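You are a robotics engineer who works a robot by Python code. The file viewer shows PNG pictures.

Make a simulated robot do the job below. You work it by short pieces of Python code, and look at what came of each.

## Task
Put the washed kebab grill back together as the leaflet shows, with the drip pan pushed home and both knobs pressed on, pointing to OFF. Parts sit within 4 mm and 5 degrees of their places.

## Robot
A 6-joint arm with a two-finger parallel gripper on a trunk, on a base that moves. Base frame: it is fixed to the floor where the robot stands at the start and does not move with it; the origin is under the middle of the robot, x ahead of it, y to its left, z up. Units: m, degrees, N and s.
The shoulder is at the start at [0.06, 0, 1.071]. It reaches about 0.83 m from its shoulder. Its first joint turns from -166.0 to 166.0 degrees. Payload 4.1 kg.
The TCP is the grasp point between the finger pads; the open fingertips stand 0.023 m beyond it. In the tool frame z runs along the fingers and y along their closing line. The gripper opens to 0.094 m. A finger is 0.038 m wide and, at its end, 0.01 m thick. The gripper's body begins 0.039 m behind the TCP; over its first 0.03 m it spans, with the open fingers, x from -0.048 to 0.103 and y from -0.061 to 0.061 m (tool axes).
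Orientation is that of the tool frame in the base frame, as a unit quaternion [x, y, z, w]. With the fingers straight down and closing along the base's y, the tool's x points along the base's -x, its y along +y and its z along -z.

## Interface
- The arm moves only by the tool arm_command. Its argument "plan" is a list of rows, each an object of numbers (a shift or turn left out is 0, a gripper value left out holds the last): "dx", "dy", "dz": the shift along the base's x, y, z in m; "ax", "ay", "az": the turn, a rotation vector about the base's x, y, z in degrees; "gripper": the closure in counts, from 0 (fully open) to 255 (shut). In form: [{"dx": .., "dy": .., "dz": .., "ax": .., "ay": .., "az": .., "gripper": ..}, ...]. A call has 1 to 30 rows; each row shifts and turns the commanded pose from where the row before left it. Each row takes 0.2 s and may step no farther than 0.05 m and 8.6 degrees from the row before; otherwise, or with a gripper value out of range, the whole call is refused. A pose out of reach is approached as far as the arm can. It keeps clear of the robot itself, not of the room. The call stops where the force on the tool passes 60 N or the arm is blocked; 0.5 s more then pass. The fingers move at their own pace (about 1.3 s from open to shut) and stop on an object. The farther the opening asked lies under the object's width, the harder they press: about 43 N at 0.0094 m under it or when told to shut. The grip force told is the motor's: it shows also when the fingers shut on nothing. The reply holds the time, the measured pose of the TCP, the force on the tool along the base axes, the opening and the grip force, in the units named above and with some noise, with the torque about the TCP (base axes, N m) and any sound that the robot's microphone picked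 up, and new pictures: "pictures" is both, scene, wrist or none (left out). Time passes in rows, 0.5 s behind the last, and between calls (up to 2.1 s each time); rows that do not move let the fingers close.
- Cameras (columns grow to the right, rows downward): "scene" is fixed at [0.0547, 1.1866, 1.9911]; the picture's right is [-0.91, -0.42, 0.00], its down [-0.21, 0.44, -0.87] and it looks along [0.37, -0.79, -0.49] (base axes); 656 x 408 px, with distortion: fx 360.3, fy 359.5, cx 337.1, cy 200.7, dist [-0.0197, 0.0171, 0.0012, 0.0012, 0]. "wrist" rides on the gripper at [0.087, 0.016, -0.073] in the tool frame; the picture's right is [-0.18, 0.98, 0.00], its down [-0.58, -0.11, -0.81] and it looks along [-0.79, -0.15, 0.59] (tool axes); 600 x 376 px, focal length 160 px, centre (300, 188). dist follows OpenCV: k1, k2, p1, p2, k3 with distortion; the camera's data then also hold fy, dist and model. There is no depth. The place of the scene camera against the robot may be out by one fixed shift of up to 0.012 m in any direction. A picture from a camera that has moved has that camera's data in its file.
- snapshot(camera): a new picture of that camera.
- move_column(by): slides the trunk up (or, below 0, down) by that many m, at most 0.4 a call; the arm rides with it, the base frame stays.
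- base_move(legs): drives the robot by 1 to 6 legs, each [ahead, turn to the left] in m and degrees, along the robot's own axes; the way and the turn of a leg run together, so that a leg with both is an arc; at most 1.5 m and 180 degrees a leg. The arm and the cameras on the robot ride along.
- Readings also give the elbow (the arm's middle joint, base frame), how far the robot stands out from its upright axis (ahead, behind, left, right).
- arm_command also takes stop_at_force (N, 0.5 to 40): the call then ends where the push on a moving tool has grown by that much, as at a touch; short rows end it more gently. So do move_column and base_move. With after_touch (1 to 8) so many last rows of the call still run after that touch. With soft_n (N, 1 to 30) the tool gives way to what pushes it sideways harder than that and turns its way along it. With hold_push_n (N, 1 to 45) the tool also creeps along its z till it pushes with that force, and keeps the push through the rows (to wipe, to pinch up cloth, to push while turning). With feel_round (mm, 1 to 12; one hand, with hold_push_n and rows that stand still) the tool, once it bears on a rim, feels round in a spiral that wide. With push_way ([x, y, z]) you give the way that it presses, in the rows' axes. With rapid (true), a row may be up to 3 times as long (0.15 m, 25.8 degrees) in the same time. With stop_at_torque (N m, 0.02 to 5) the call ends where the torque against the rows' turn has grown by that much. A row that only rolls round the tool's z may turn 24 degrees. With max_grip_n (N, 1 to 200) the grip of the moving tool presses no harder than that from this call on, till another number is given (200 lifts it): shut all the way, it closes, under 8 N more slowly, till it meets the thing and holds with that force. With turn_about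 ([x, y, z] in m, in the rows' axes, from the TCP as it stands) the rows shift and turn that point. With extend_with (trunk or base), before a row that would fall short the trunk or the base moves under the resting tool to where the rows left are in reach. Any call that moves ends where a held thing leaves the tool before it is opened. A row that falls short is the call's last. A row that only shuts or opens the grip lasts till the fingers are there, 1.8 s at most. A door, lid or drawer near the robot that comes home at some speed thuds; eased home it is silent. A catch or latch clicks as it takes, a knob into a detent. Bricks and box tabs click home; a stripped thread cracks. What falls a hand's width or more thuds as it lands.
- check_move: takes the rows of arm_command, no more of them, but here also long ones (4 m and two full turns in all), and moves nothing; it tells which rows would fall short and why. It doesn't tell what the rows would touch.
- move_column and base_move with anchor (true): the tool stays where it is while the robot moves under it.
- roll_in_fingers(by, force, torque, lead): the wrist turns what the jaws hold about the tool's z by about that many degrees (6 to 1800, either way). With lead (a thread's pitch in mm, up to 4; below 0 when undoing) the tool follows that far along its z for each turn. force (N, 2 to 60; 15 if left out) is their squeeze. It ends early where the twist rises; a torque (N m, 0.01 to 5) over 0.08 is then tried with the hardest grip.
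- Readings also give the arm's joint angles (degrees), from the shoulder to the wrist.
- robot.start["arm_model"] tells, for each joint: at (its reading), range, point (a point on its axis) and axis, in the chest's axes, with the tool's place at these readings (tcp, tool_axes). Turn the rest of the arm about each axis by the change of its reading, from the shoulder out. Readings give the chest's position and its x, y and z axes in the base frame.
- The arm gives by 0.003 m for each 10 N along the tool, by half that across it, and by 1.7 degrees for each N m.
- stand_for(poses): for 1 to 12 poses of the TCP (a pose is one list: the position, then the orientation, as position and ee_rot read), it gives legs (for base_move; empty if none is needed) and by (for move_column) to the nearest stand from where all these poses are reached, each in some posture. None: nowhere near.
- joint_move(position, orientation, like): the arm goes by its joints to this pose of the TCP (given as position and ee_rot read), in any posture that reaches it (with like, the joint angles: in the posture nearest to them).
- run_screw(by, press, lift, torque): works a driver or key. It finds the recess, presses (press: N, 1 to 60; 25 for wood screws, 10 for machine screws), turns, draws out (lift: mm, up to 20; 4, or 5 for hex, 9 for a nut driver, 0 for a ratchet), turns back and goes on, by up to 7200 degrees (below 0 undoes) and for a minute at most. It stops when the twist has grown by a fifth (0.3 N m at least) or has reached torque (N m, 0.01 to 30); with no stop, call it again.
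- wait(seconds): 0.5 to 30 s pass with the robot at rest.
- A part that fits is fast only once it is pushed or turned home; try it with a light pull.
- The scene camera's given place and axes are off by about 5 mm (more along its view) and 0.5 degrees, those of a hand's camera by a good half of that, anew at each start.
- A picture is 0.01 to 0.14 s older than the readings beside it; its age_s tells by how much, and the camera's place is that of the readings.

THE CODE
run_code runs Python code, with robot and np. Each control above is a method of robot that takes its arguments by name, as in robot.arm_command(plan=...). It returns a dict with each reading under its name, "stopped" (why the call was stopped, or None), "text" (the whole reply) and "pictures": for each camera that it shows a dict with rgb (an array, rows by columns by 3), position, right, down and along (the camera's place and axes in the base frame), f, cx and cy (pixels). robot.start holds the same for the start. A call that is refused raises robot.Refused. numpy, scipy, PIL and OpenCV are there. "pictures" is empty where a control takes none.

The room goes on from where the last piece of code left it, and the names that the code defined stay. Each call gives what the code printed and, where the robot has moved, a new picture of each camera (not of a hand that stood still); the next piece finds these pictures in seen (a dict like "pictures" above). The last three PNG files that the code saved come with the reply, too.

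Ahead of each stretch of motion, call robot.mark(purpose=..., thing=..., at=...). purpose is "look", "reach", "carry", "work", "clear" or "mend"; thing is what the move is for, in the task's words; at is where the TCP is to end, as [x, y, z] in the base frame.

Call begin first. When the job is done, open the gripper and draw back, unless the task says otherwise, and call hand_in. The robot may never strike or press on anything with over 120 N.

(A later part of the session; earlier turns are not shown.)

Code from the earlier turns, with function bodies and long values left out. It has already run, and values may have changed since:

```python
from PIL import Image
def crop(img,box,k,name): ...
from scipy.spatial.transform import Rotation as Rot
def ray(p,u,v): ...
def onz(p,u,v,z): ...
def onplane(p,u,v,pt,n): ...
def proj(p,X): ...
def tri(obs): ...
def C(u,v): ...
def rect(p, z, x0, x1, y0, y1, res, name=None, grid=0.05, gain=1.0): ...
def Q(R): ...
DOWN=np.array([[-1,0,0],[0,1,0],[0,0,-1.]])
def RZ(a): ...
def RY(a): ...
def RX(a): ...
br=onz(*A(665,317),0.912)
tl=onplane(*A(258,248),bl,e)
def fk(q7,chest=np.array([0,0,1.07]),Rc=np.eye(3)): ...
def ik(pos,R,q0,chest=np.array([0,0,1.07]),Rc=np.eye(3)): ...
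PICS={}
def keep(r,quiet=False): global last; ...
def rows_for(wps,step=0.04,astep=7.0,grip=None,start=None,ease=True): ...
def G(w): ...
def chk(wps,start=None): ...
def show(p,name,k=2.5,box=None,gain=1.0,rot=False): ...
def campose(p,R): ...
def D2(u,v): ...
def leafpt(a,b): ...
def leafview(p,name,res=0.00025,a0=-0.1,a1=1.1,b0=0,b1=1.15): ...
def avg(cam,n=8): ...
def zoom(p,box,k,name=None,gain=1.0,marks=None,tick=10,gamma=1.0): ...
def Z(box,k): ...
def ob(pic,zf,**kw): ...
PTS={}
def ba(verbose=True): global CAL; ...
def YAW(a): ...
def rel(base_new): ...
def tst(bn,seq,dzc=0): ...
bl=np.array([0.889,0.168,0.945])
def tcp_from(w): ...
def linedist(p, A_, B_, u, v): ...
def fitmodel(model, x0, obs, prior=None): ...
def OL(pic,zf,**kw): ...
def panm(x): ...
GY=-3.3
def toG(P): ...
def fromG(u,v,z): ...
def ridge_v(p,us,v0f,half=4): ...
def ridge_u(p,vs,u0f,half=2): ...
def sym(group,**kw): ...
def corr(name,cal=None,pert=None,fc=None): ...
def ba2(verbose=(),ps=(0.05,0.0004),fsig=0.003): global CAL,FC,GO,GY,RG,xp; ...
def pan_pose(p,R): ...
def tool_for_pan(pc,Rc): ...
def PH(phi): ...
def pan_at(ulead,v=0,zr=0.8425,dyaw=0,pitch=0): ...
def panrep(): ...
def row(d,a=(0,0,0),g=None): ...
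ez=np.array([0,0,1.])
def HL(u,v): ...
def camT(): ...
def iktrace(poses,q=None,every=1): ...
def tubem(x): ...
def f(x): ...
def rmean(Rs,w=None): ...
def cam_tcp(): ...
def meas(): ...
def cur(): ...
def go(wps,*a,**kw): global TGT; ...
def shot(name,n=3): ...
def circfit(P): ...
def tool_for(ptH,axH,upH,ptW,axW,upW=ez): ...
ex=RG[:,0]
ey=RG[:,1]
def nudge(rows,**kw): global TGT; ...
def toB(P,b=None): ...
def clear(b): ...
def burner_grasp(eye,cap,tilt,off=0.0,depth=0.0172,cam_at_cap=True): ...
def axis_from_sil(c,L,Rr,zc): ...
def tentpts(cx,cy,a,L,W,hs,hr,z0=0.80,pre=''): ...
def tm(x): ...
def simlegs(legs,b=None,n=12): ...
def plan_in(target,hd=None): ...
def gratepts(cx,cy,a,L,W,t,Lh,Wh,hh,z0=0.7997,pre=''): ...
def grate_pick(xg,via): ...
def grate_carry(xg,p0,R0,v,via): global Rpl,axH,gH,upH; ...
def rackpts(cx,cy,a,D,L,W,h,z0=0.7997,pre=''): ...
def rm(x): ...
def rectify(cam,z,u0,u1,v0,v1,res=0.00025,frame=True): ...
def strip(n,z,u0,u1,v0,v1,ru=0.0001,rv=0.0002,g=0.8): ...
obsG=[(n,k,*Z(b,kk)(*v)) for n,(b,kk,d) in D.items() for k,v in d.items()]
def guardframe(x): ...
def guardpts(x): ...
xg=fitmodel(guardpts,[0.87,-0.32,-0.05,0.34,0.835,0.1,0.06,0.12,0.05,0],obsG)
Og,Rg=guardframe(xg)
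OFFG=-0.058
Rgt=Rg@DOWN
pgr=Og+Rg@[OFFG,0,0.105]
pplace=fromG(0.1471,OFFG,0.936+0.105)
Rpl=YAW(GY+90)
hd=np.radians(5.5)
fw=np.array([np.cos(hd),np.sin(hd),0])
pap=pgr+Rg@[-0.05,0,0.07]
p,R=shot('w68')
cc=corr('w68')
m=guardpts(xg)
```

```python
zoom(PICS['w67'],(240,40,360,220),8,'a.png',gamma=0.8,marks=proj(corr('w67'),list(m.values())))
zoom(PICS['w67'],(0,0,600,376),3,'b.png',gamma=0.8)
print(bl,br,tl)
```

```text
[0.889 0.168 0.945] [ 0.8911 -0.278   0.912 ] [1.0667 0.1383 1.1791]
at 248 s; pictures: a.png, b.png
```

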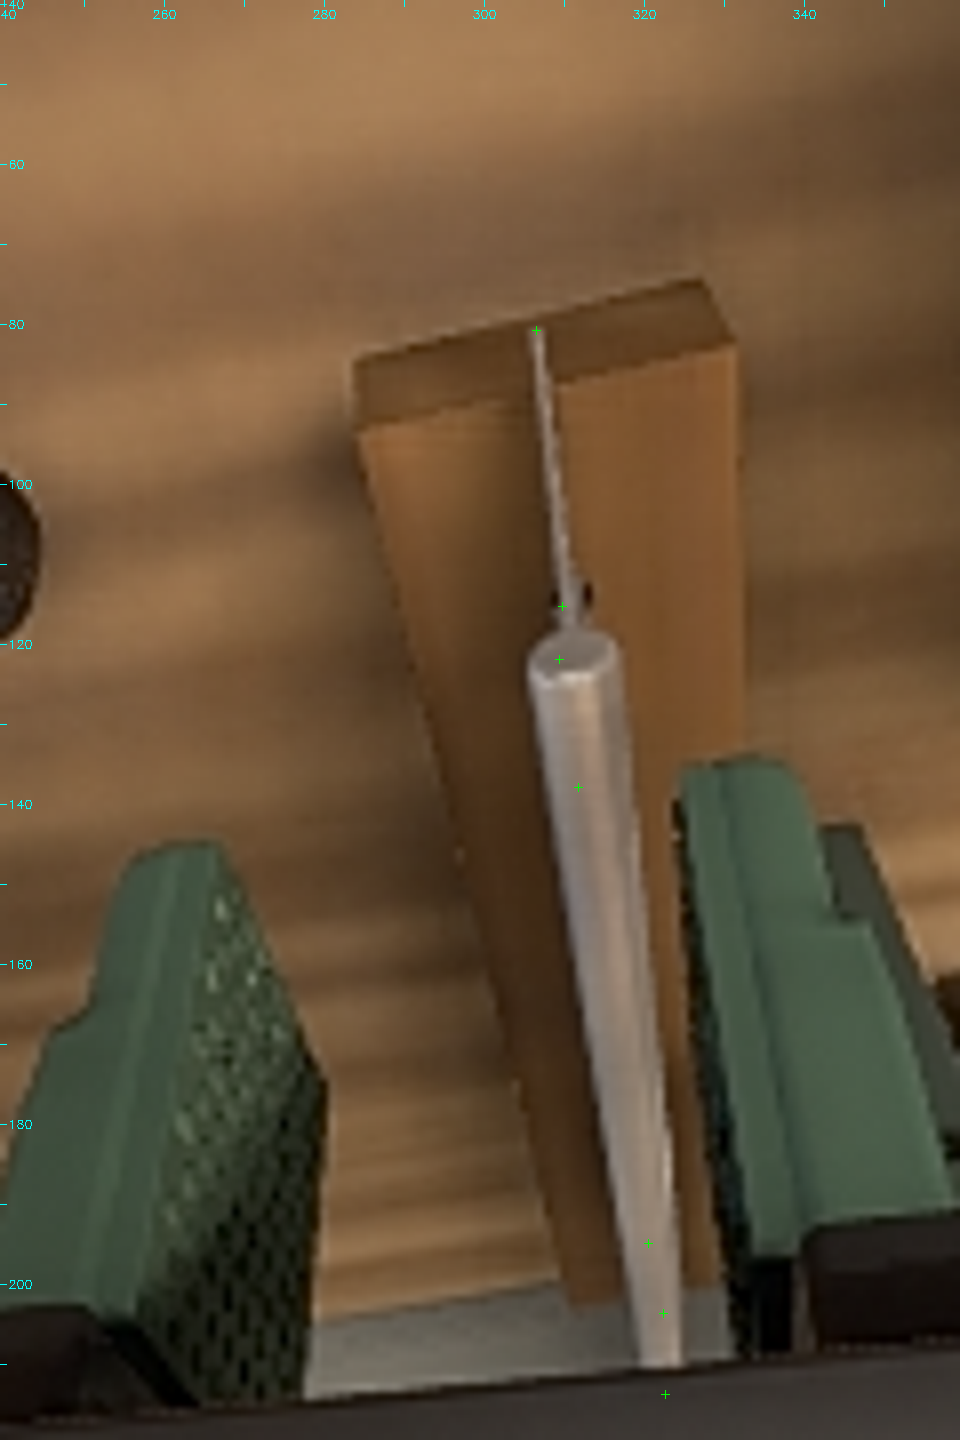

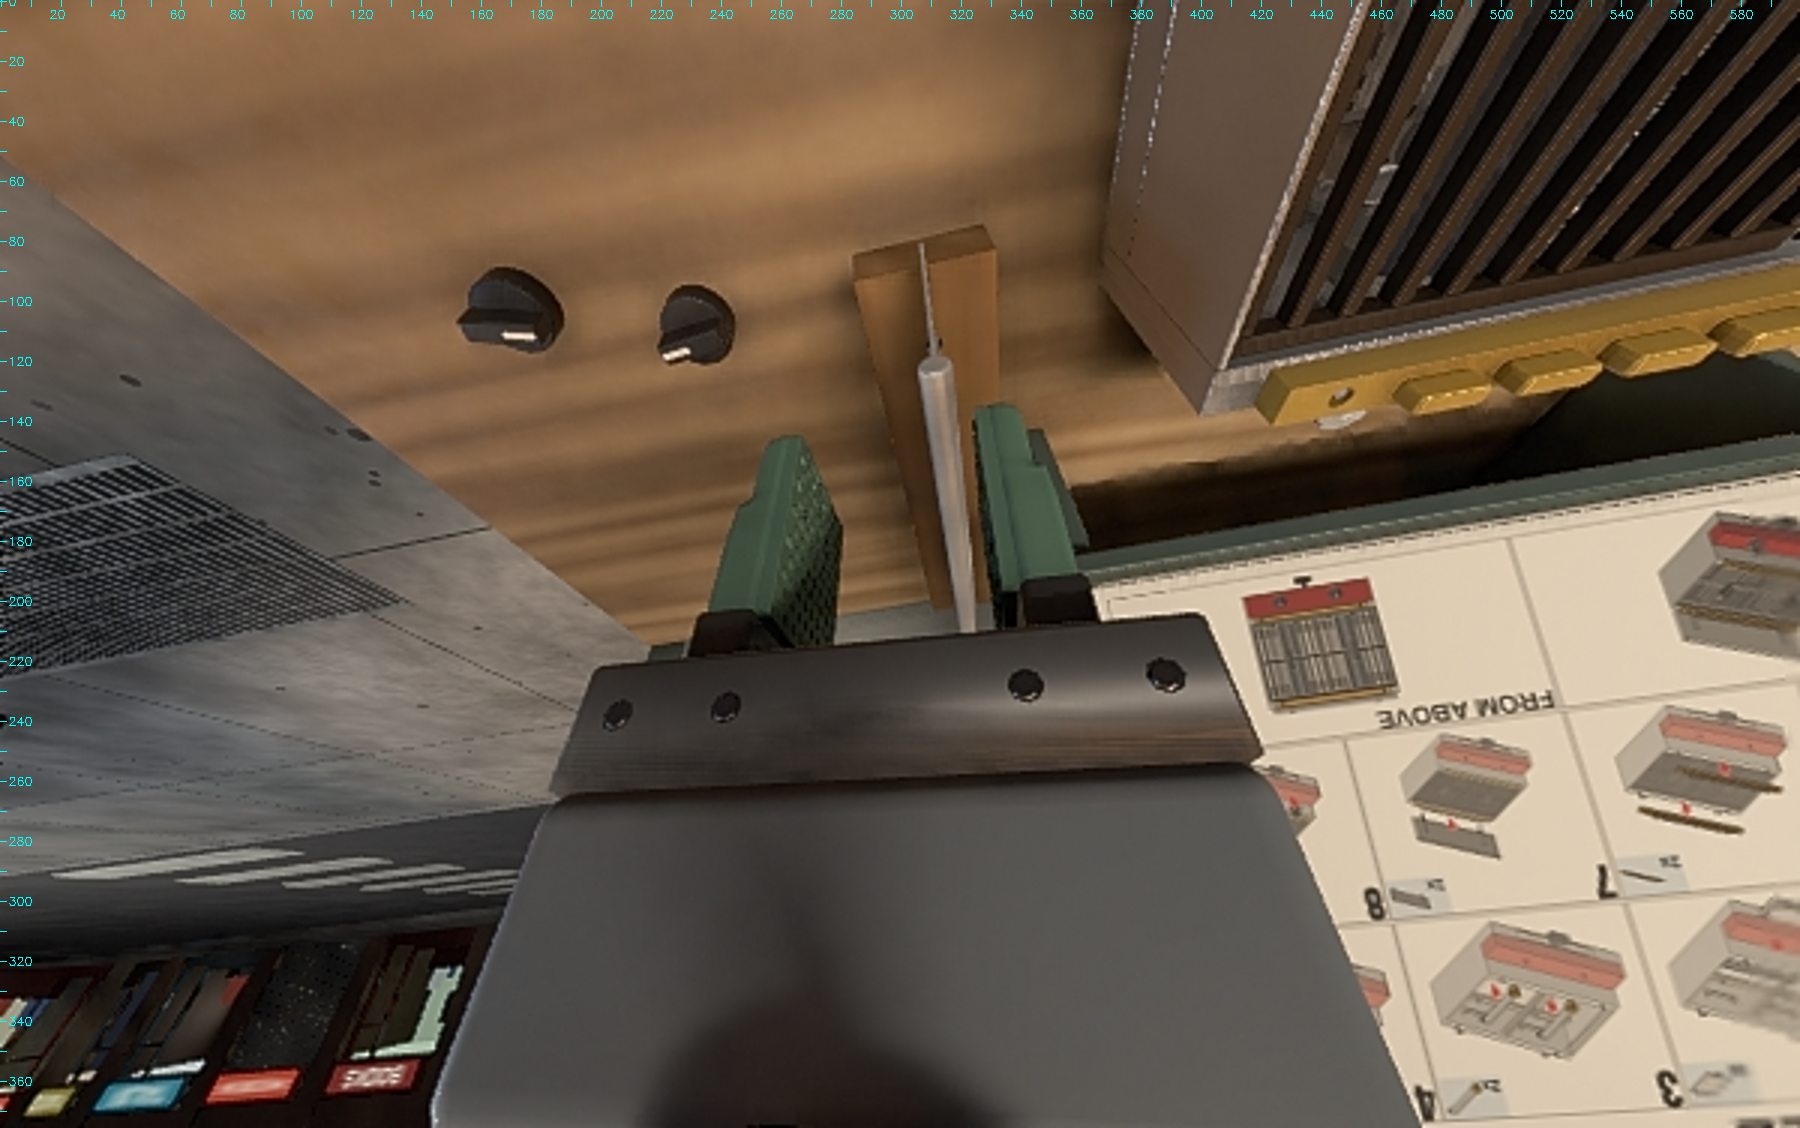

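```python
z8=Z((240,40),8); z7=Z((200,0),7)
def gp2(x):
    m=guardpts(x); O,R=guardframe(x); m['axis']=(O+R@[-.2,0,x[5]],O+R@[.2,0,x[5]]); m['hn']=O+R@[-x[7],0,-0.002]; return m
ob2=[('w67','bn',*z8(574,655)),('w67','cn',*z8(537,327)),('w67','hn',*z8(572,599)),('w67','axis',*z8(661,1360)),('w67','axis',*z8(620,1000)),
     ('w68','bn',*z7(621,297)),('w68','cn',*z7(634,121)),('w68','axis',*z7(831,1470)),('w68','axis',*z7(750,1050)),('w68','axis',*z7(683,680))]
xg2=fitmodel(gp2,xg,obsG+ob2*3)
print(np.degrees(xg2[[2,8,9]]))
xg3=fitmodel(gp2,xg2,ob2[5:],prior=[(3,0.34,1e-4),(4,0.834,3e-4),(5,0.1,1e-4),(6,0.06,1e-4),(7,0.12,1e-4),(9,0,1e-4)])
print(np.degrees(xg3[[2,8,9]]))
for x in (xg2,xg3):
    O,R=guardframe(x); print(O+R@[OFFG,0,0.1])
```

```text
x [ 0.8727 -0.3169 -0.0624  0.3391  0.8341  0.1002  0.0592  0.1192  0.0619 -0.001 ] 
sd [0.0006 0.0003 0.002  0.0013 0.0003 0.0003 0.0004 0.0006 0.0023 0.0013] 
res [ 0.   0.3 -0.7  0.1 -0.2 -0.1  0.1 -0.3  2.  -1.   0.7  0.5 -1.  -0.3 -1.5 -0.4 -1.  -0.2 -0.9 -0.4 -0.7 -0.4  1.2  0.  -0.3 -0.3 -1.   0.2  1.4
  1.2  0.6  0.5  1.7  0.7  0.1 -0.1  2.1  1.8  1.8  1.   1.2 -0.2  1.3 -0.1  2.3  0.1  1.8 -0.  -1.5 -0.3 -0.5 -0.5 -2.1 -0.  -0.7 -0.3 -0.3  0.
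  0.8  0.3  0.7  0.4 -0.6  0.3 -0.8  0.6 -1.5 -0.4 -0.4  0.1  0.1  0.2  0.3 -0.5  0.1  0.4  0.2  0.4  0.1  0.1  0.6 -0.1 -1.2 -0.2 -0.4 -0.1 -0.5
  0.1 -0.   0.1  0.4  0.2  0.4  0.1  0.1  0.6 -0.1 -1.2 -0.2 -0.4 -0.1 -0.5  0.1 -0.   0.1  0.4  0.2  0.4  0.1  0.1  0.6 -0.1 -1.2 -0.2 -0.4 -0.1
 -0.5  0.1 -0. ]
[-3.5743  3.5477 -0.0575]
x [ 0.8734 -0.3168 -0.0636  0.34    0.834   0.1     0.06    0.12    0.0611  0.    ] 
sd [0.0002 0.001  0.0051 0.0001 0.0003 0.0001 0.0001 0.0001 0.006  0.0001] 
res [-0.5  0.1  0.   0.  -0.4  0.4  0.5 -0.   0.   0.   0.   0.   0. ]
[-3.6427  3.5015  0.    ]
[ 0.8144 -0.3195  0.9339]
[ 0.8151 -0.3192  0.9338]
at 248 s; pictures: none, as the robot has not moved
```

```python
xg=(xg2+xg3)/2; Og,Rg=guardframe(xg); OFFG=-0.064
Rgt=Rg@DOWN; pgr=Og+Rg@[OFFG,0,0.104]
robot.mark(purpose='reach',thing='wind guard',at=pgr.tolist())
r=go([(pgr+Rg@[-0.008,0,0.04],Rgt),(pgr+Rg@[0,0,0.012],Rgt)],step=0.03)
r=go([(pgr,Rgt)],step=0.006,stop_at_force=4)
p,R=shot('w69'); cc=corr('w69')
mk=[Og+Rg@[u,v,0.1] for u in (-0.14,-0.13,-0.12,-0.1,-0.08,-0.05) for v in (-0.006,0.006)]+[Og+Rg@[u,0,0] for u in (-0.12,-0.1,-0.07,-0.03)]
zoom(PICS['w69'],(200,0,420,220),7,'a.png',gamma=0.8,marks=proj(cc,mk)); print(p-pgr)
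```

```text
t 249.6 stop None p [ 0.8115 -0.3189  0.9512] F [-0.3, -0.2, 0.3] T [-0.03, -0.01, 0.0] open 0.0404 grip 0.0
   q [6.3, 65.8, 0.0, 51.9, 4.0, 62.3, 0.7] base [0.1361, -0.3258, 5.5] chest [0.1365, -0.3232, 1.1578]
   >> joints allow a turn about the tool's z of: [170.0, -170.0]
t 250.9 stop None p [ 0.8083 -0.3198  0.938 ] F [0.1, 0.0, 0.2] T [0.0, 0.03, 0.04] open 0.0404 grip 0.1
   q [6.4, 66.5, 0.0, 52.9, 4.1, 60.5, 0.5] base [0.1362, -0.3258, 5.5] chest [0.1364, -0.3231, 1.157]
   >> joints allow a turn about the tool's z of: [170.0, -170.0]
[-0.0003 -0.0003  0.0001]
at 251 s; pictures: scene, wrist, a.png
```

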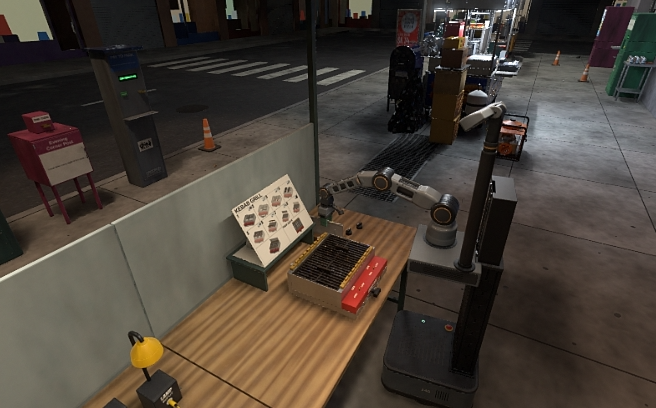

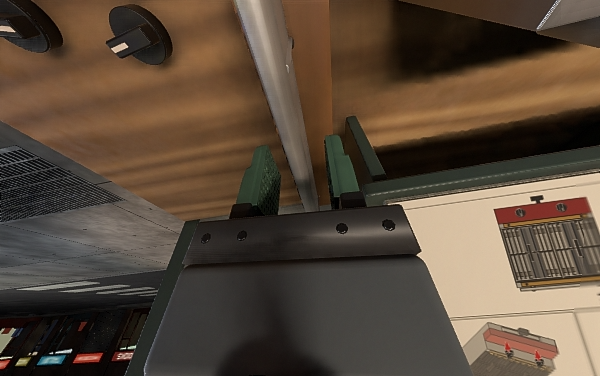

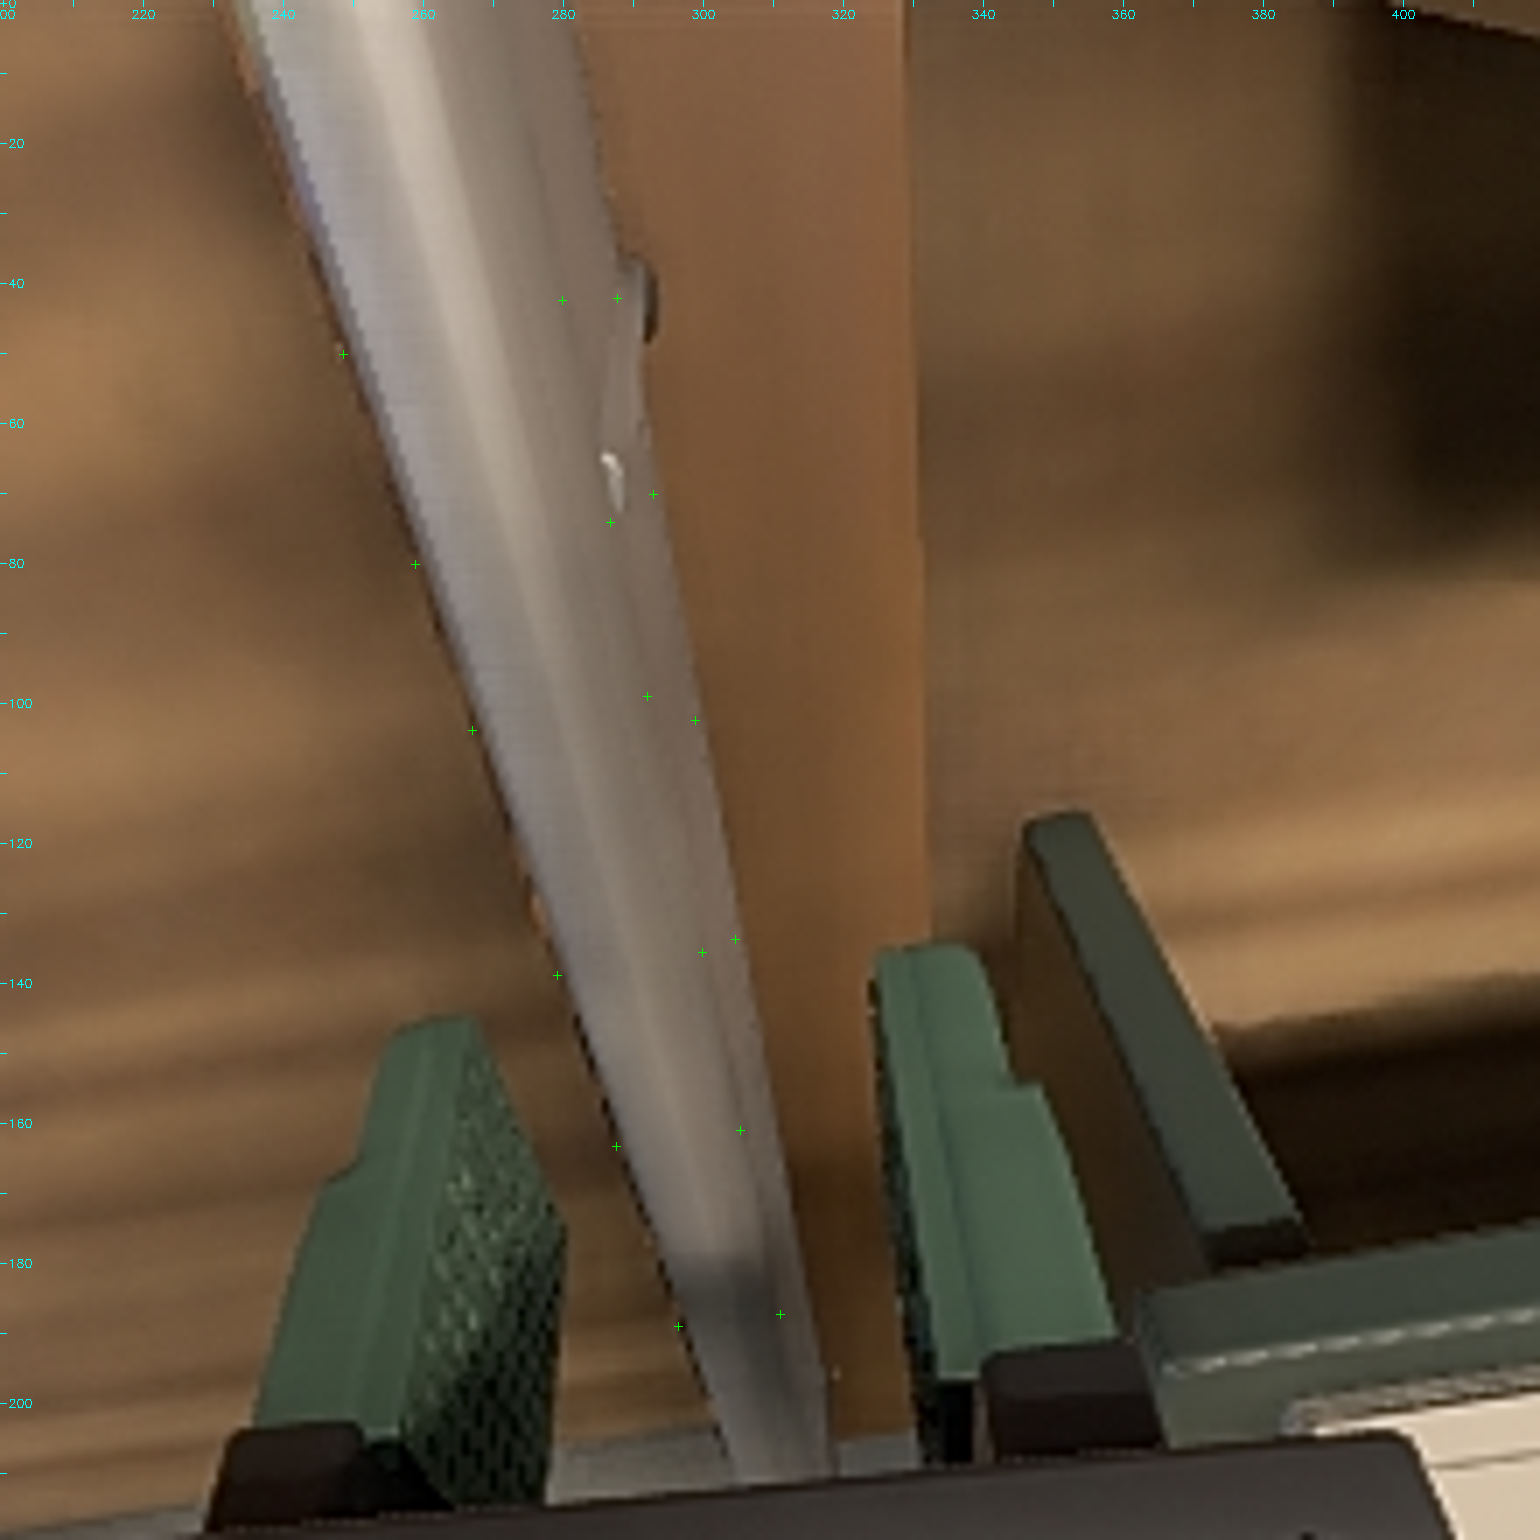

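```python
r=nudge([row([0,0,0],g=255)])
p,R=shot('w70')
robot.mark(purpose='carry',thing='wind guard',at=fromG(0.1471,OFFG,1.04).tolist())
r=go([(p+Rg[:,2]*0.05,R)],step=0.008,stop_at_force=14)
p,R=shot('w71')
a=zoom(PICS['w70'],(220,0,340,220),6,gamma=0.8); b=zoom(PICS['w71'],(220,0,340,220),6,gamma=0.8)
Image.fromarray(np.hstack([a,b])).save('a.png')
s=avg('scene',3); zoom(s,(270,170,400,270),10,'b.png',gamma=0.8)
```

```text
t 251.9 stop None p [ 0.8082 -0.3198  0.9378] F [-0.6, 0.2, -0.1] T [-0.01, 0.0, 0.06] open 0.0113 grip 43.3
   q [6.4, 66.5, 0.0, 53.0, 4.0, 60.5, 0.4] base [0.1362, -0.3258, 5.5] chest [0.1364, -0.3231, 1.157]
   >> mean force: [0.17, -0.23, 0.34] | joints allow a turn about the tool's z of: [170.0, -170.0]
t 254.4 stop None p [ 0.8086 -0.3221  0.9882] F [0.1, -0.2, -5.0] T [0.0, 0.3, -0.01] open 0.0113 grip 43.3
   q [6.6, 61.1, 0.0, 54.1, 3.9, 64.7, 0.5] base [0.1362, -0.3258, 5.5] chest [0.1368, -0.3231, 1.157]
   >> joints allow a turn about the tool's z of: [170.0, -170.0]
at 254 s; pictures: scene, wrist, a.png, b.png
```

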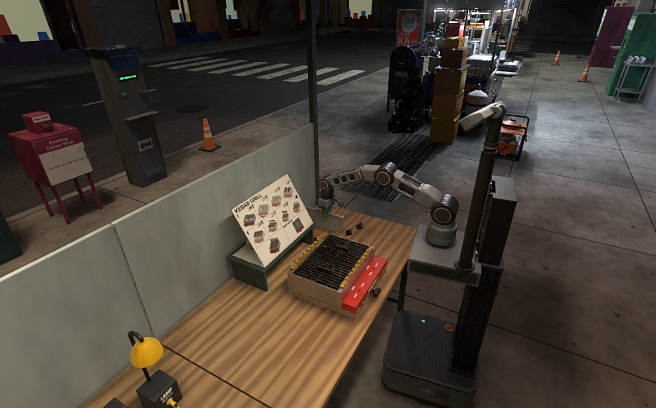

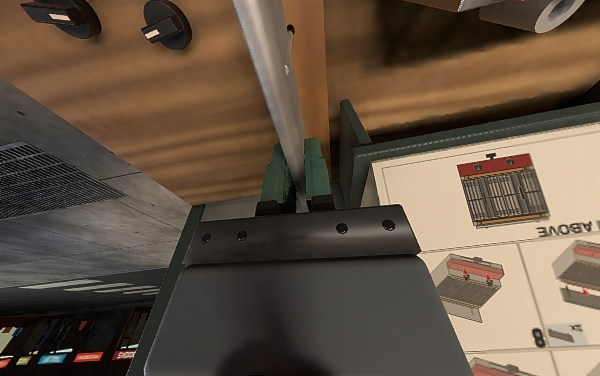

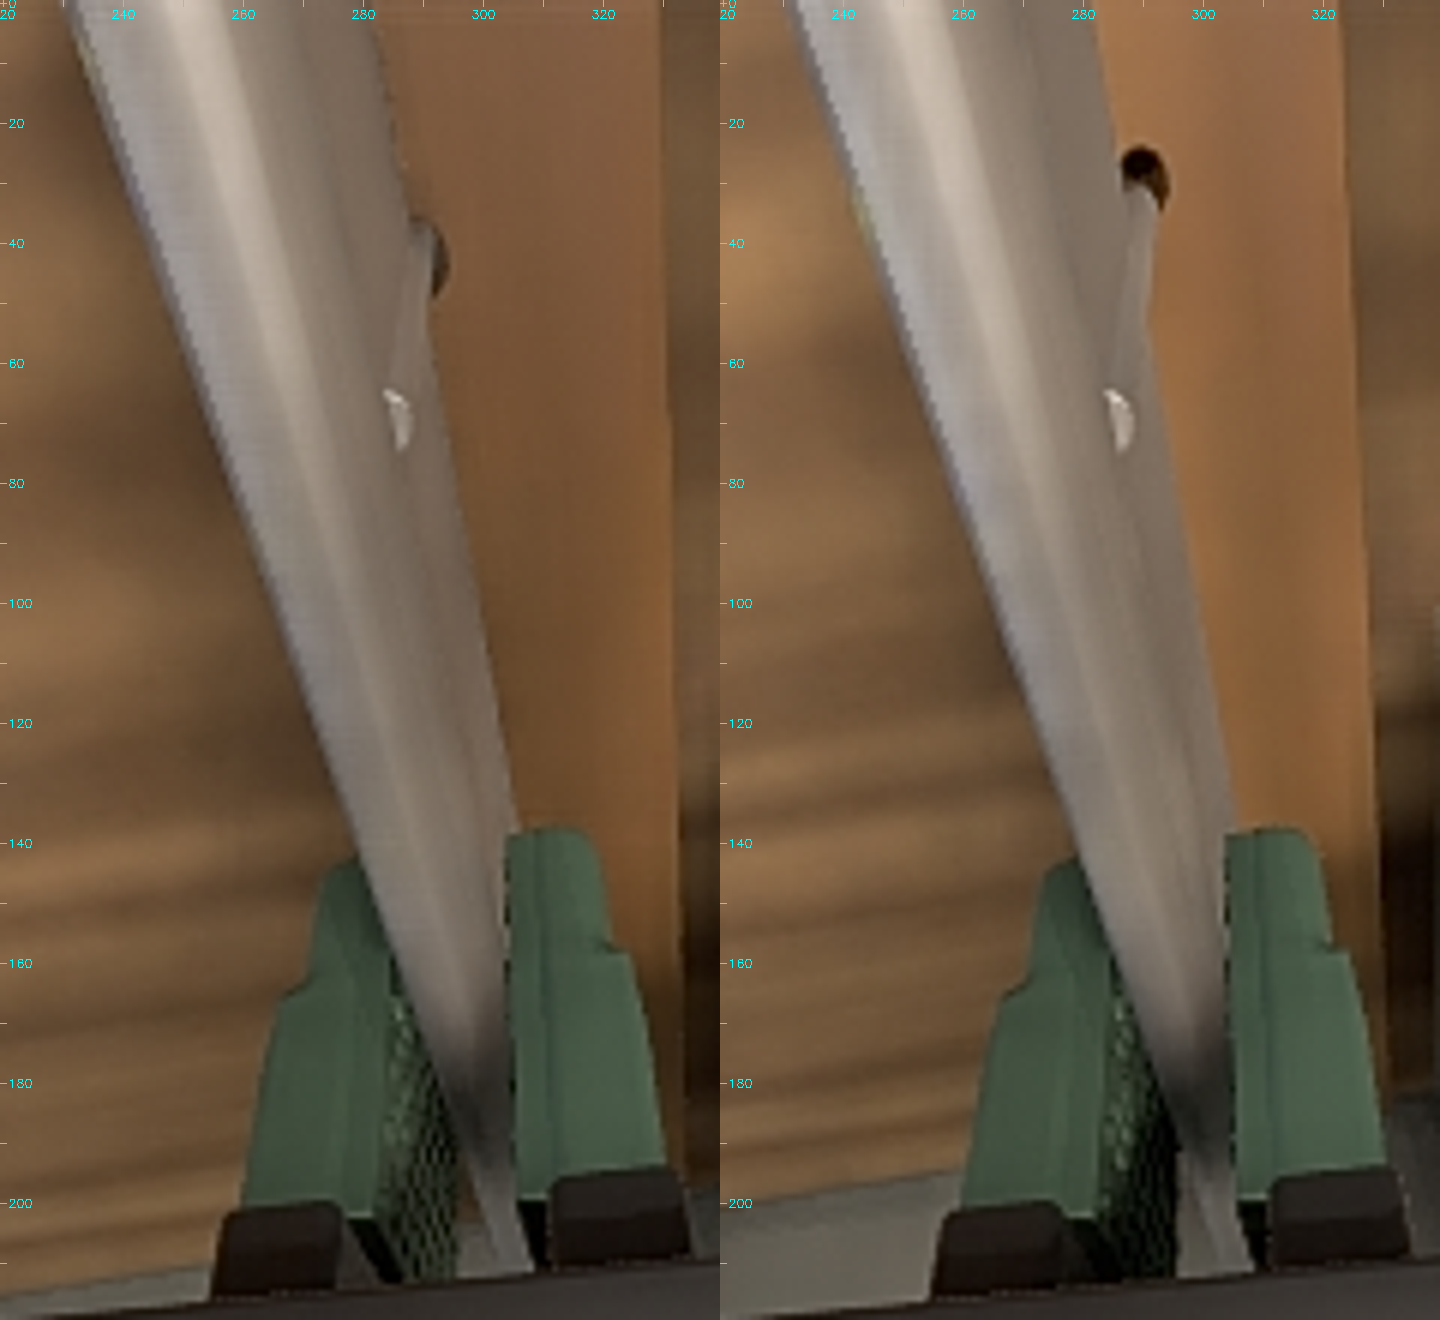

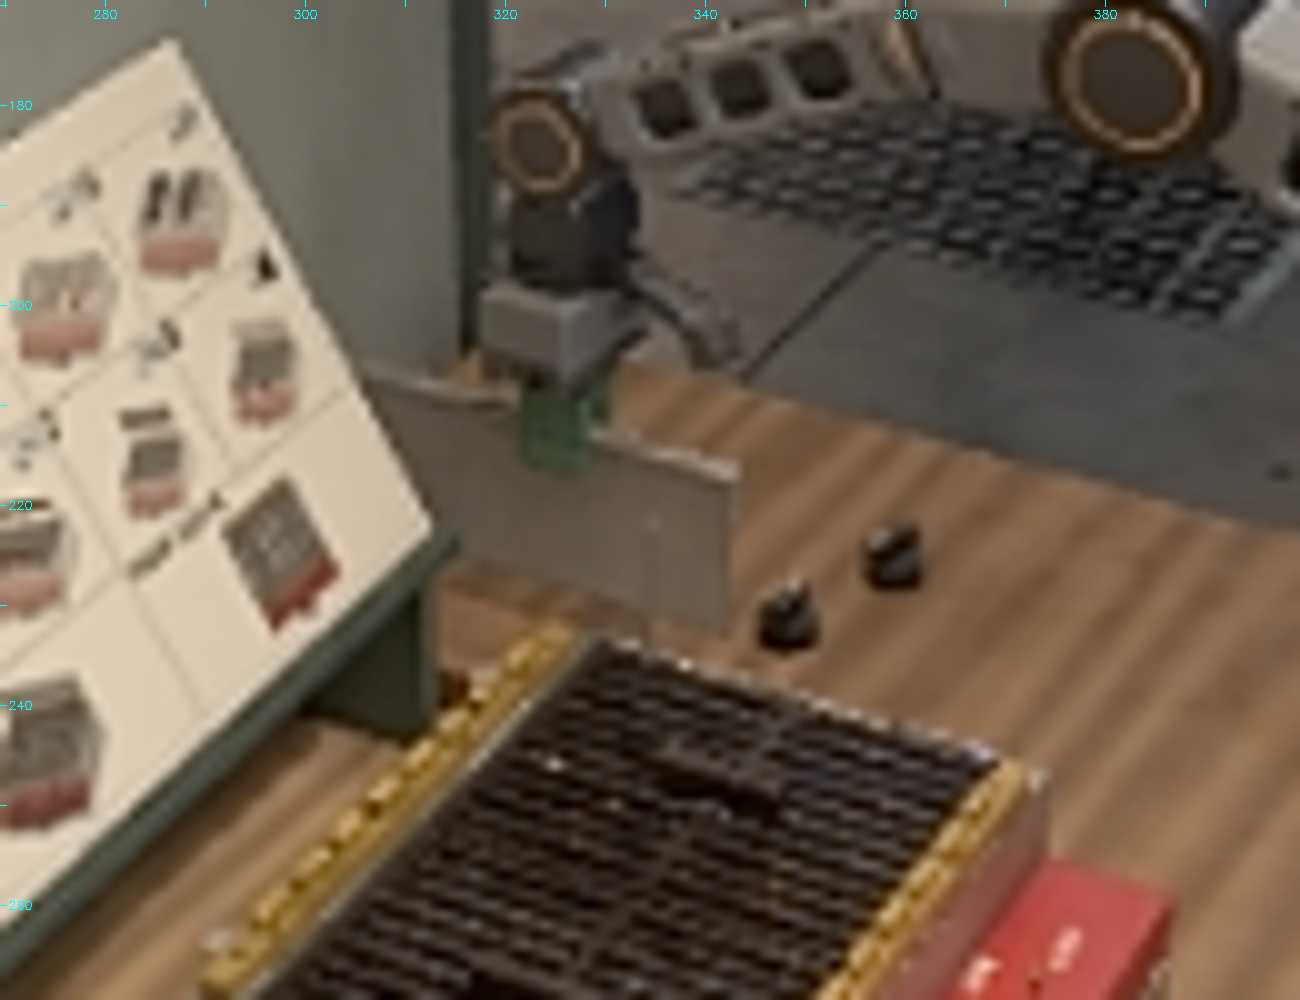

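```python
cT=camT(); 
zoom(PICS['w71'],(270,10,310,90),18,'a.png',gamma=0.9)
p70,R70=PICS['w70']['tcp']
print('model in hand: near pin top',R70.T@(Og+Rg@[-0.12,0,0.059]-p70),'bottom',R70.T@(Og+Rg@[-0.12,0,0]-p70),'axes',R70.T@Rg)
L0=np.array([0.8538,-0.2532,0.9449]); La=ey; Lb=0.178*ex+0.234*ez; Lb/=np.linalg.norm(Lb)
def dleaf(P):
    q=P-L0; a=np.clip(q@La,-0.016,0.45); b=np.clip(q@Lb,-0.012,0.31); return np.linalg.norm(q-a*La-b*Lb)
def dgrill(P):
    g=toG(P); q=np.array([abs(g[0]-0.01)-0.148,abs(g[1])-0.18,g[2]-0.957]); return np.linalg.norm(np.maximum(q,0))+min(q.max(),0)
GH=[np.array([x,0,z]) for x in np.linspace(0.106,-0.234,12) for z in (0,0.05,0.104)]+[np.array([x,0,0.138]) for x in (0.056,-0.184)]
def pathclear(wps,**k):
    rows,poses=rows_for(wps,**k)
    for p_,R_ in poses:
        Ps=[p_+R_@h for h in GH]; print(p_.round(3),round(np.degrees(np.arctan2(-R_[1,0],-R_[0,0]))),round(min(map(dleaf,Ps)),3),round(min(map(dgrill,Ps)),3))
    return poses
Rpl=YAW(GY+90); phov=fromG(0.1471,OFFG,0.935+0.138+0.02)
wps=[(np.array([0.775,-0.328,1.05]),YAW(-3.6)),(np.array([0.675,-0.34,1.10]),YAW(6)),(np.array([0.655,-0.29,1.115]),YAW(45)),(np.array([0.73,-0.15,1.115]),YAW(80)),(phov+[0,0,0.005],Rpl)]
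poses=pathclear(wps,step=0.035,astep=6.5); iktrace(poses,every=4)
```

```text
model in hand: near pin top [0.0555 0.0005 0.045 ] bottom [0.0555 0.0005 0.104 ] axes [[-1.      0.0001 -0.    ]
 [ 0.0001  1.     -0.001 ]
 [ 0.     -0.001  -1.    ]]
[ 0.803 -0.324  1.004] -4 0.055 0.098
[ 0.787 -0.326  1.035] -4 0.06 0.106
[ 0.764 -0.33   1.059] -2 0.063 0.113
[ 0.734 -0.333  1.075] 0 0.059 0.117
[ 0.702 -0.337  1.089] 3 0.054 0.12
[ 0.674 -0.34   1.1  ] 7 0.043 0.117
[ 0.669 -0.338  1.105] 13 0.014 0.104
[ 0.664 -0.332  1.108] 19 0.011 0.083
[ 0.66  -0.324  1.111] 26 0.026 0.059
[ 0.657 -0.314  1.113] 32 0.04 0.041
[ 0.656 -0.303  1.115] 38 0.056 0.029
[ 0.655 -0.29   1.115] 45 0.072 0.021
[ 0.659 -0.274  1.115] 51 0.086 0.02
[ 0.669 -0.25   1.115] 58 0.096 0.02
[ 0.684 -0.222  1.115] 64 0.101 0.02
[ 0.702 -0.193  1.115] 70 0.104 0.02
[ 0.72  -0.164  1.115] 77 0.107 0.02
[ 0.739 -0.137  1.113] 82 0.105 0.018
[ 0.761 -0.112  1.103] 85 0.093 0.008
[ 0.772 -0.1    1.098] 87 0.087 0.003
[ 0.803 -0.324  1.004] [ 7. 58. 56.  3. 65.  1.] 0.0
[ 0.702 -0.337  1.089] [ 7. 32. 88.  0. 60. -5.] 0.0
[ 0.66  -0.324  1.111] [  6.  23.  98.   0.  59. -27.] 0.0
[ 0.659 -0.274  1.115] [ -0.  23.  97.   0.  60. -46.] 0.0
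[ 0.72  -0.164  1.115] [-11.  38.  74.   0.  68. -60.] 0.0
[ 0.772 -0.1    1.098] [-16.  55.  46.  -0.  79. -66.] 0.0
at 254 s; pictures: a.png
```

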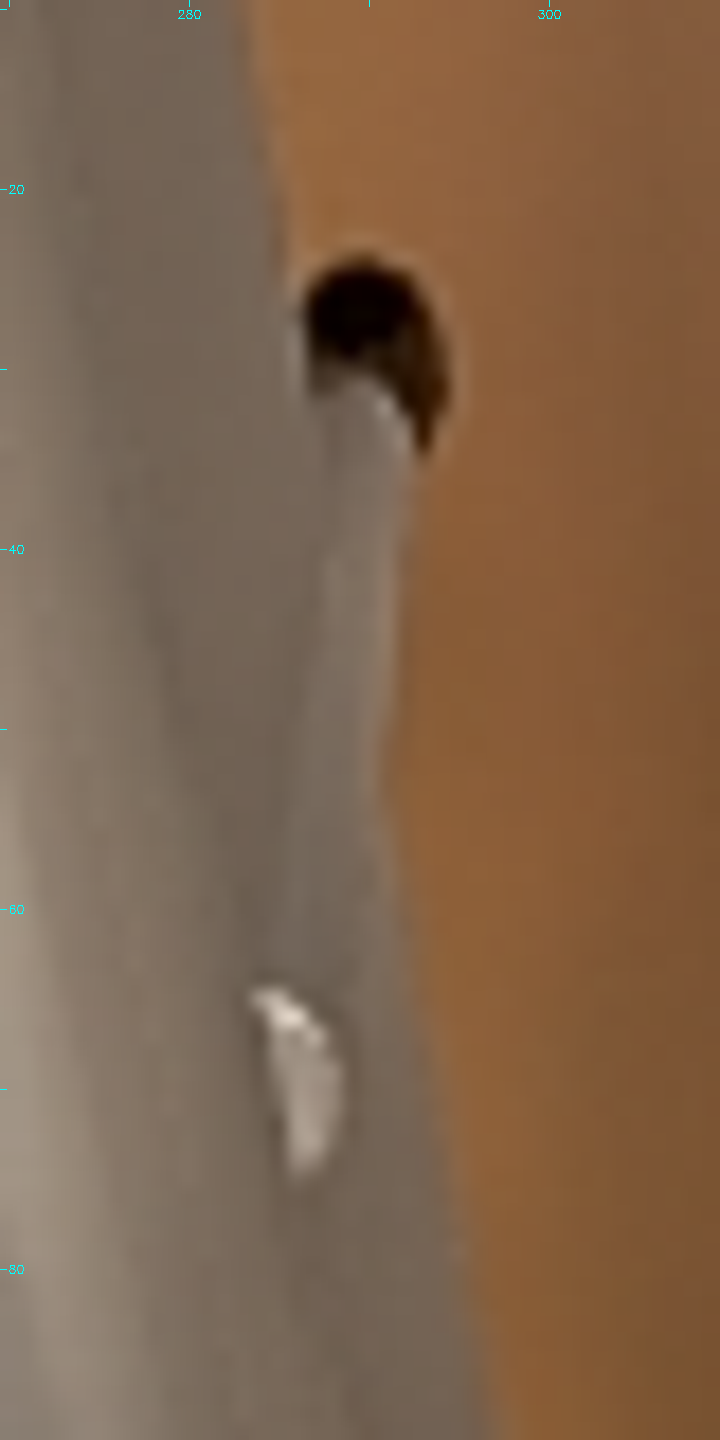

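```python
z18=Z((270,10),18)
for q in [(252,990),(298,1178),(343,1085)]: print(onz(cT,*z18(*q),0.0448).round(4))
for z in (0.125,0.13,0.134,0.14): print(z,[onz(cT,*z18(*q),z).round(4).tolist() for q in [(350,377),(418,450),(360,447)]])
z6b=Z((220,0),6)
for q in [(1097-720,10),(1115-720,150),(1165-720,440),(1205-720,680),(1238-720,825)]: print('bottom edge',onz(cT,*z6b(*q),0.104).round(4))
c71=corr('w71'); p71,R71=PICS['w71']['tcp']; H=onz(c71,*z18(378,360),0.832); print('hole',H,R71.T@(H-p71), Og+Rg@[-0.12,0,0])
wps=[(np.array([0.775,-0.33,1.05]),YAW(-3.6)),(np.array([0.66,-0.36,1.105]),YAW(8)),(np.array([0.645,-0.31,1.12]),YAW(42)),(np.array([0.725,-0.155,1.12]),YAW(80)),(phov+[0,0,0.005],Rpl)]
poses=pathclear(wps,step=0.035,astep=6.5)
```

```text
[0.0579 0.0005 0.0448]
[0.0523 0.0007 0.0448]
[0.0547 0.0029 0.0448]
0.125 [[0.0591, 0.0014, 0.125], [0.0559, 0.0041, 0.125], [0.0565, 0.0013, 0.125]]
0.13 [[0.0583, 0.001, 0.13], [0.055, 0.0038, 0.13], [0.0557, 0.0009, 0.13]]
0.134 [[0.0577, 0.0007, 0.134], [0.0543, 0.0036, 0.134], [0.055, 0.0006, 0.134]]
0.14 [[0.0567, 0.0003, 0.14], [0.0533, 0.0033, 0.14], [0.054, 0.0002, 0.14]]
bottom edge [0.0781 0.0018 0.104 ]
bottom edge [0.0662 0.0009 0.104 ]
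bottom edge [0.0335 0.0006 0.104 ]
bottom edge [-0.0059 -0.0001  0.104 ]
bottom edge [-0.0393  0.0012  0.104 ]
hole [ 0.7547 -0.3087  0.832 ] [0.0545 0.0009 0.1564] [ 0.7533 -0.3093  0.834 ]
[ 0.803 -0.324  1.004] -4 0.055 0.098
[ 0.788 -0.327  1.034] -4 0.06 0.106
[ 0.766 -0.332  1.058] -2 0.066 0.116
[ 0.737 -0.34   1.073] 0 0.066 0.124
[ 0.707 -0.348  1.086] 2 0.065 0.131
[ 0.677 -0.356  1.097] 5 0.064 0.135
[ 0.658 -0.36   1.107] 10 0.046 0.127
[ 0.654 -0.356  1.111] 17 0.025 0.103
[ 0.65  -0.348  1.115] 23 0.03 0.076
[ 0.647 -0.337  1.117] 29 0.044 0.05
[ 0.646 -0.325  1.119] 35 0.059 0.031
[ 0.645 -0.311  1.12 ] 41 0.074 0.026
[ 0.648 -0.295  1.12 ] 48 0.087 0.025
[ 0.657 -0.272  1.12 ] 54 0.098 0.025
[ 0.67  -0.246  1.12 ] 60 0.105 0.025
[ 0.686 -0.217  1.12 ] 66 0.108 0.025
[ 0.703 -0.188  1.12 ] 72 0.111 0.025
[ 0.721 -0.161  1.12 ] 79 0.114 0.025
[ 0.74  -0.135  1.116] 82 0.108 0.021
[ 0.761 -0.112  1.104] 85 0.094 0.009
[ 0.772 -0.1    1.098] 87 0.087 0.003
at 254 s; pictures: none, as the robot has not moved
```

```python
pinH=np.array([0.0551,0.0004,0.134])
pend,Rpl=tool_for(pinH,np.array([-1.,0,0]),np.array([0,0,-1.]),fromG(0.1465,-0.12,0.935),ey)
print(pend,toG(pend))
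wps=[(np.array([0.775,-0.33,1.05]),YAW(-3.6)),(np.array([0.655,-0.365,1.105]),YAW(8)),(np.array([0.642,-0.31,1.12]),YAW(42)),(np.array([0.745,-0.135,1.115]),YAW(83)),(pend+[0,0,0.027],Rpl)]
r=go(wps,step=0.035,astep=6.5)
p,R=shot('w72'); cc=corr('w72')
mk=[fromG(0.1471,-0.12,0.935),p+R@pinH,p+R@pinH*[1,1,0]*0+R@(pinH+[0,0,(p+R@pinH)[2]-0.935])]
zoom(PICS['w72'],(250,0,360,140),11,'a.png',gamma=0.9,marks=proj(cc,mk)); print(toG(p+R@pinH),R)
```

```text
[ 0.7715 -0.1013  1.069 ] [ 0.1469 -0.0649  1.069 ]
t 259.0 stop None p [ 0.7702 -0.1001  1.0972] F [0.3, 0.2, -4.6] T [-0.28, 0.02, 0.01] open 0.0113 grip 43.2
   q [-15.7, 54.9, 0.0, 46.8, -0.5, 78.2, -65.6] base [0.1361, -0.3258, 5.5] chest [0.1366, -0.323, 1.157]
   >> joints allow a turn about the tool's z of: [230.0, -100.0]
[ 0.1461 -0.1205  0.9629] [[-0.0586 -0.9983  0.003 ]
 [-0.9983  0.0586 -0.003 ]
 [ 0.0028 -0.0032 -1.    ]]
at 259 s; pictures: scene, wrist, a.png
```

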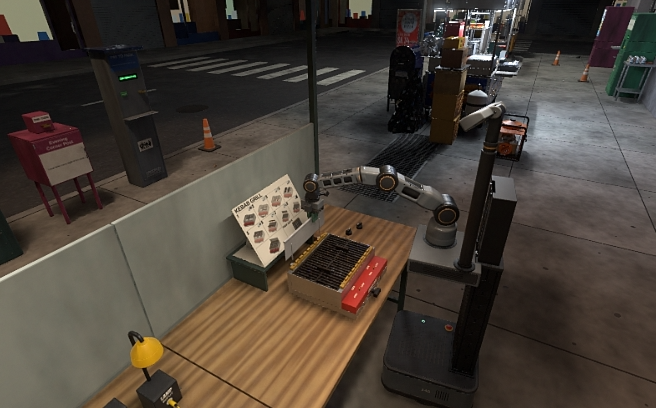

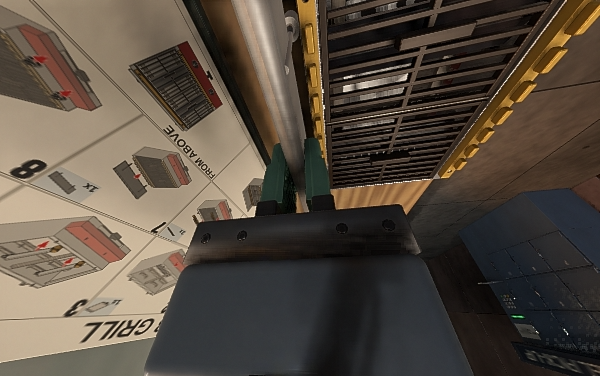

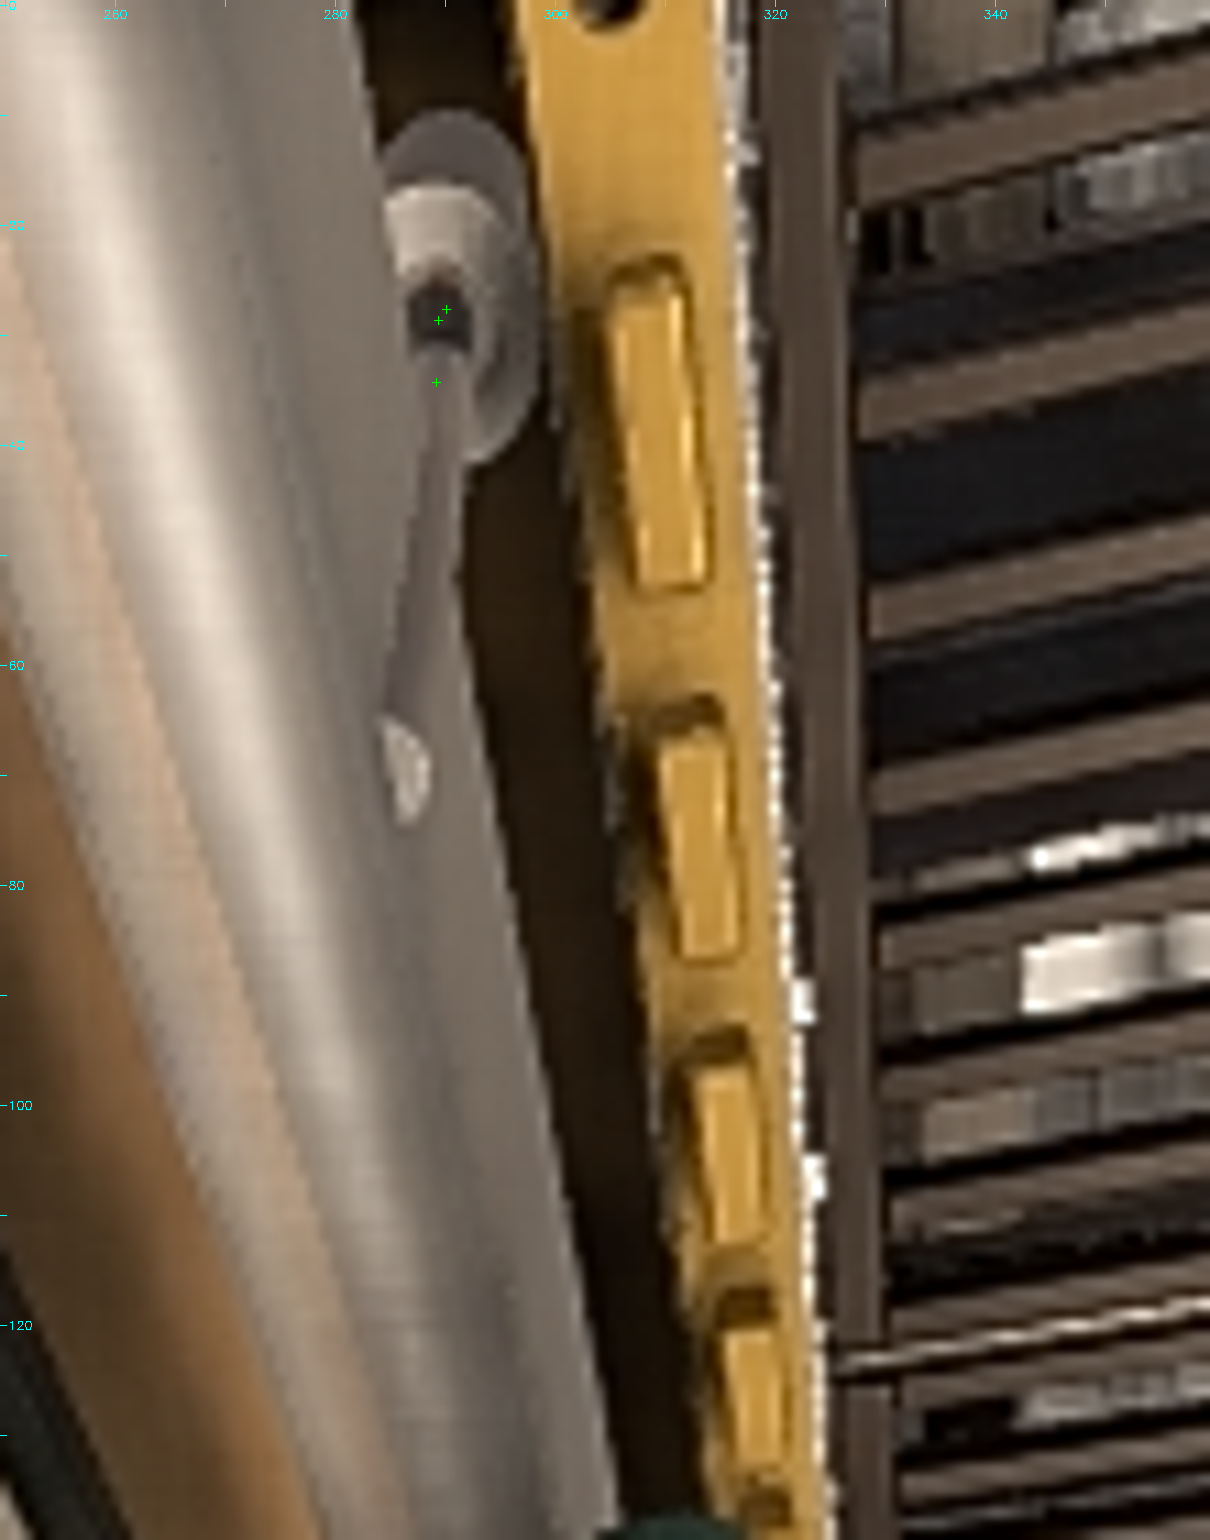

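```python
z11=Z((250,0),11); S=onz(cc,*z11(445,326),0.935); P=p+R@pinH; d=S-P; print(toG(S),toG(P)); d[2]=0
rows=[row(d+[0,0,-0.005])]+[row([0,0,-0.005])]*4+[row([0,0,-0.004])]*6+[row([0,0,-0.003])]*5
r=nudge(rows,stop_at_force=6)
p,R=shot('w73'); cc=corr('w73')
zoom(PICS['w73'],(250,0,360,140),11,'a.png',gamma=0.9); print(toG(p+R@pinH),R)
s=avg('scene',3); zoom(s,(270,180,400,300),9,'b.png',gamma=0.8)
```

```text
[ 0.1466 -0.1195  0.935 ] [ 0.1461 -0.1205  0.9629]
t 262.7 stop stopped in row 16: the force on the tool changed by as much as was asked; the commanded pose now lies on the row's line, as far along as the tool got p [ 0.7715 -0.1005  1.0409] F [0.2, -0.1, -1.5] T [-0.18, 0.04, -0.06] open 0.0113 grip 42.6
   q [-15.4, 58.4, 0.0, 50.1, 0.3, 71.5, -66.4] base [0.1362, -0.3258, 5.5] chest [0.1366, -0.323, 1.157]
   >> joints allow a turn about the tool's z of: [230.0, -100.0] | stopped in row 16: the force on the tool changed by as much as was asked; the commanded pose now lies on the row's line, as far along as the tool got
[ 0.1466 -0.1191  0.9064] [[-0.0551 -0.9985 -0.0029]
 [-0.9985  0.0551  0.0045]
 [-0.0043  0.0031 -1.    ]]
at 263 s; pictures: scene, wrist, a.png, b.png
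```

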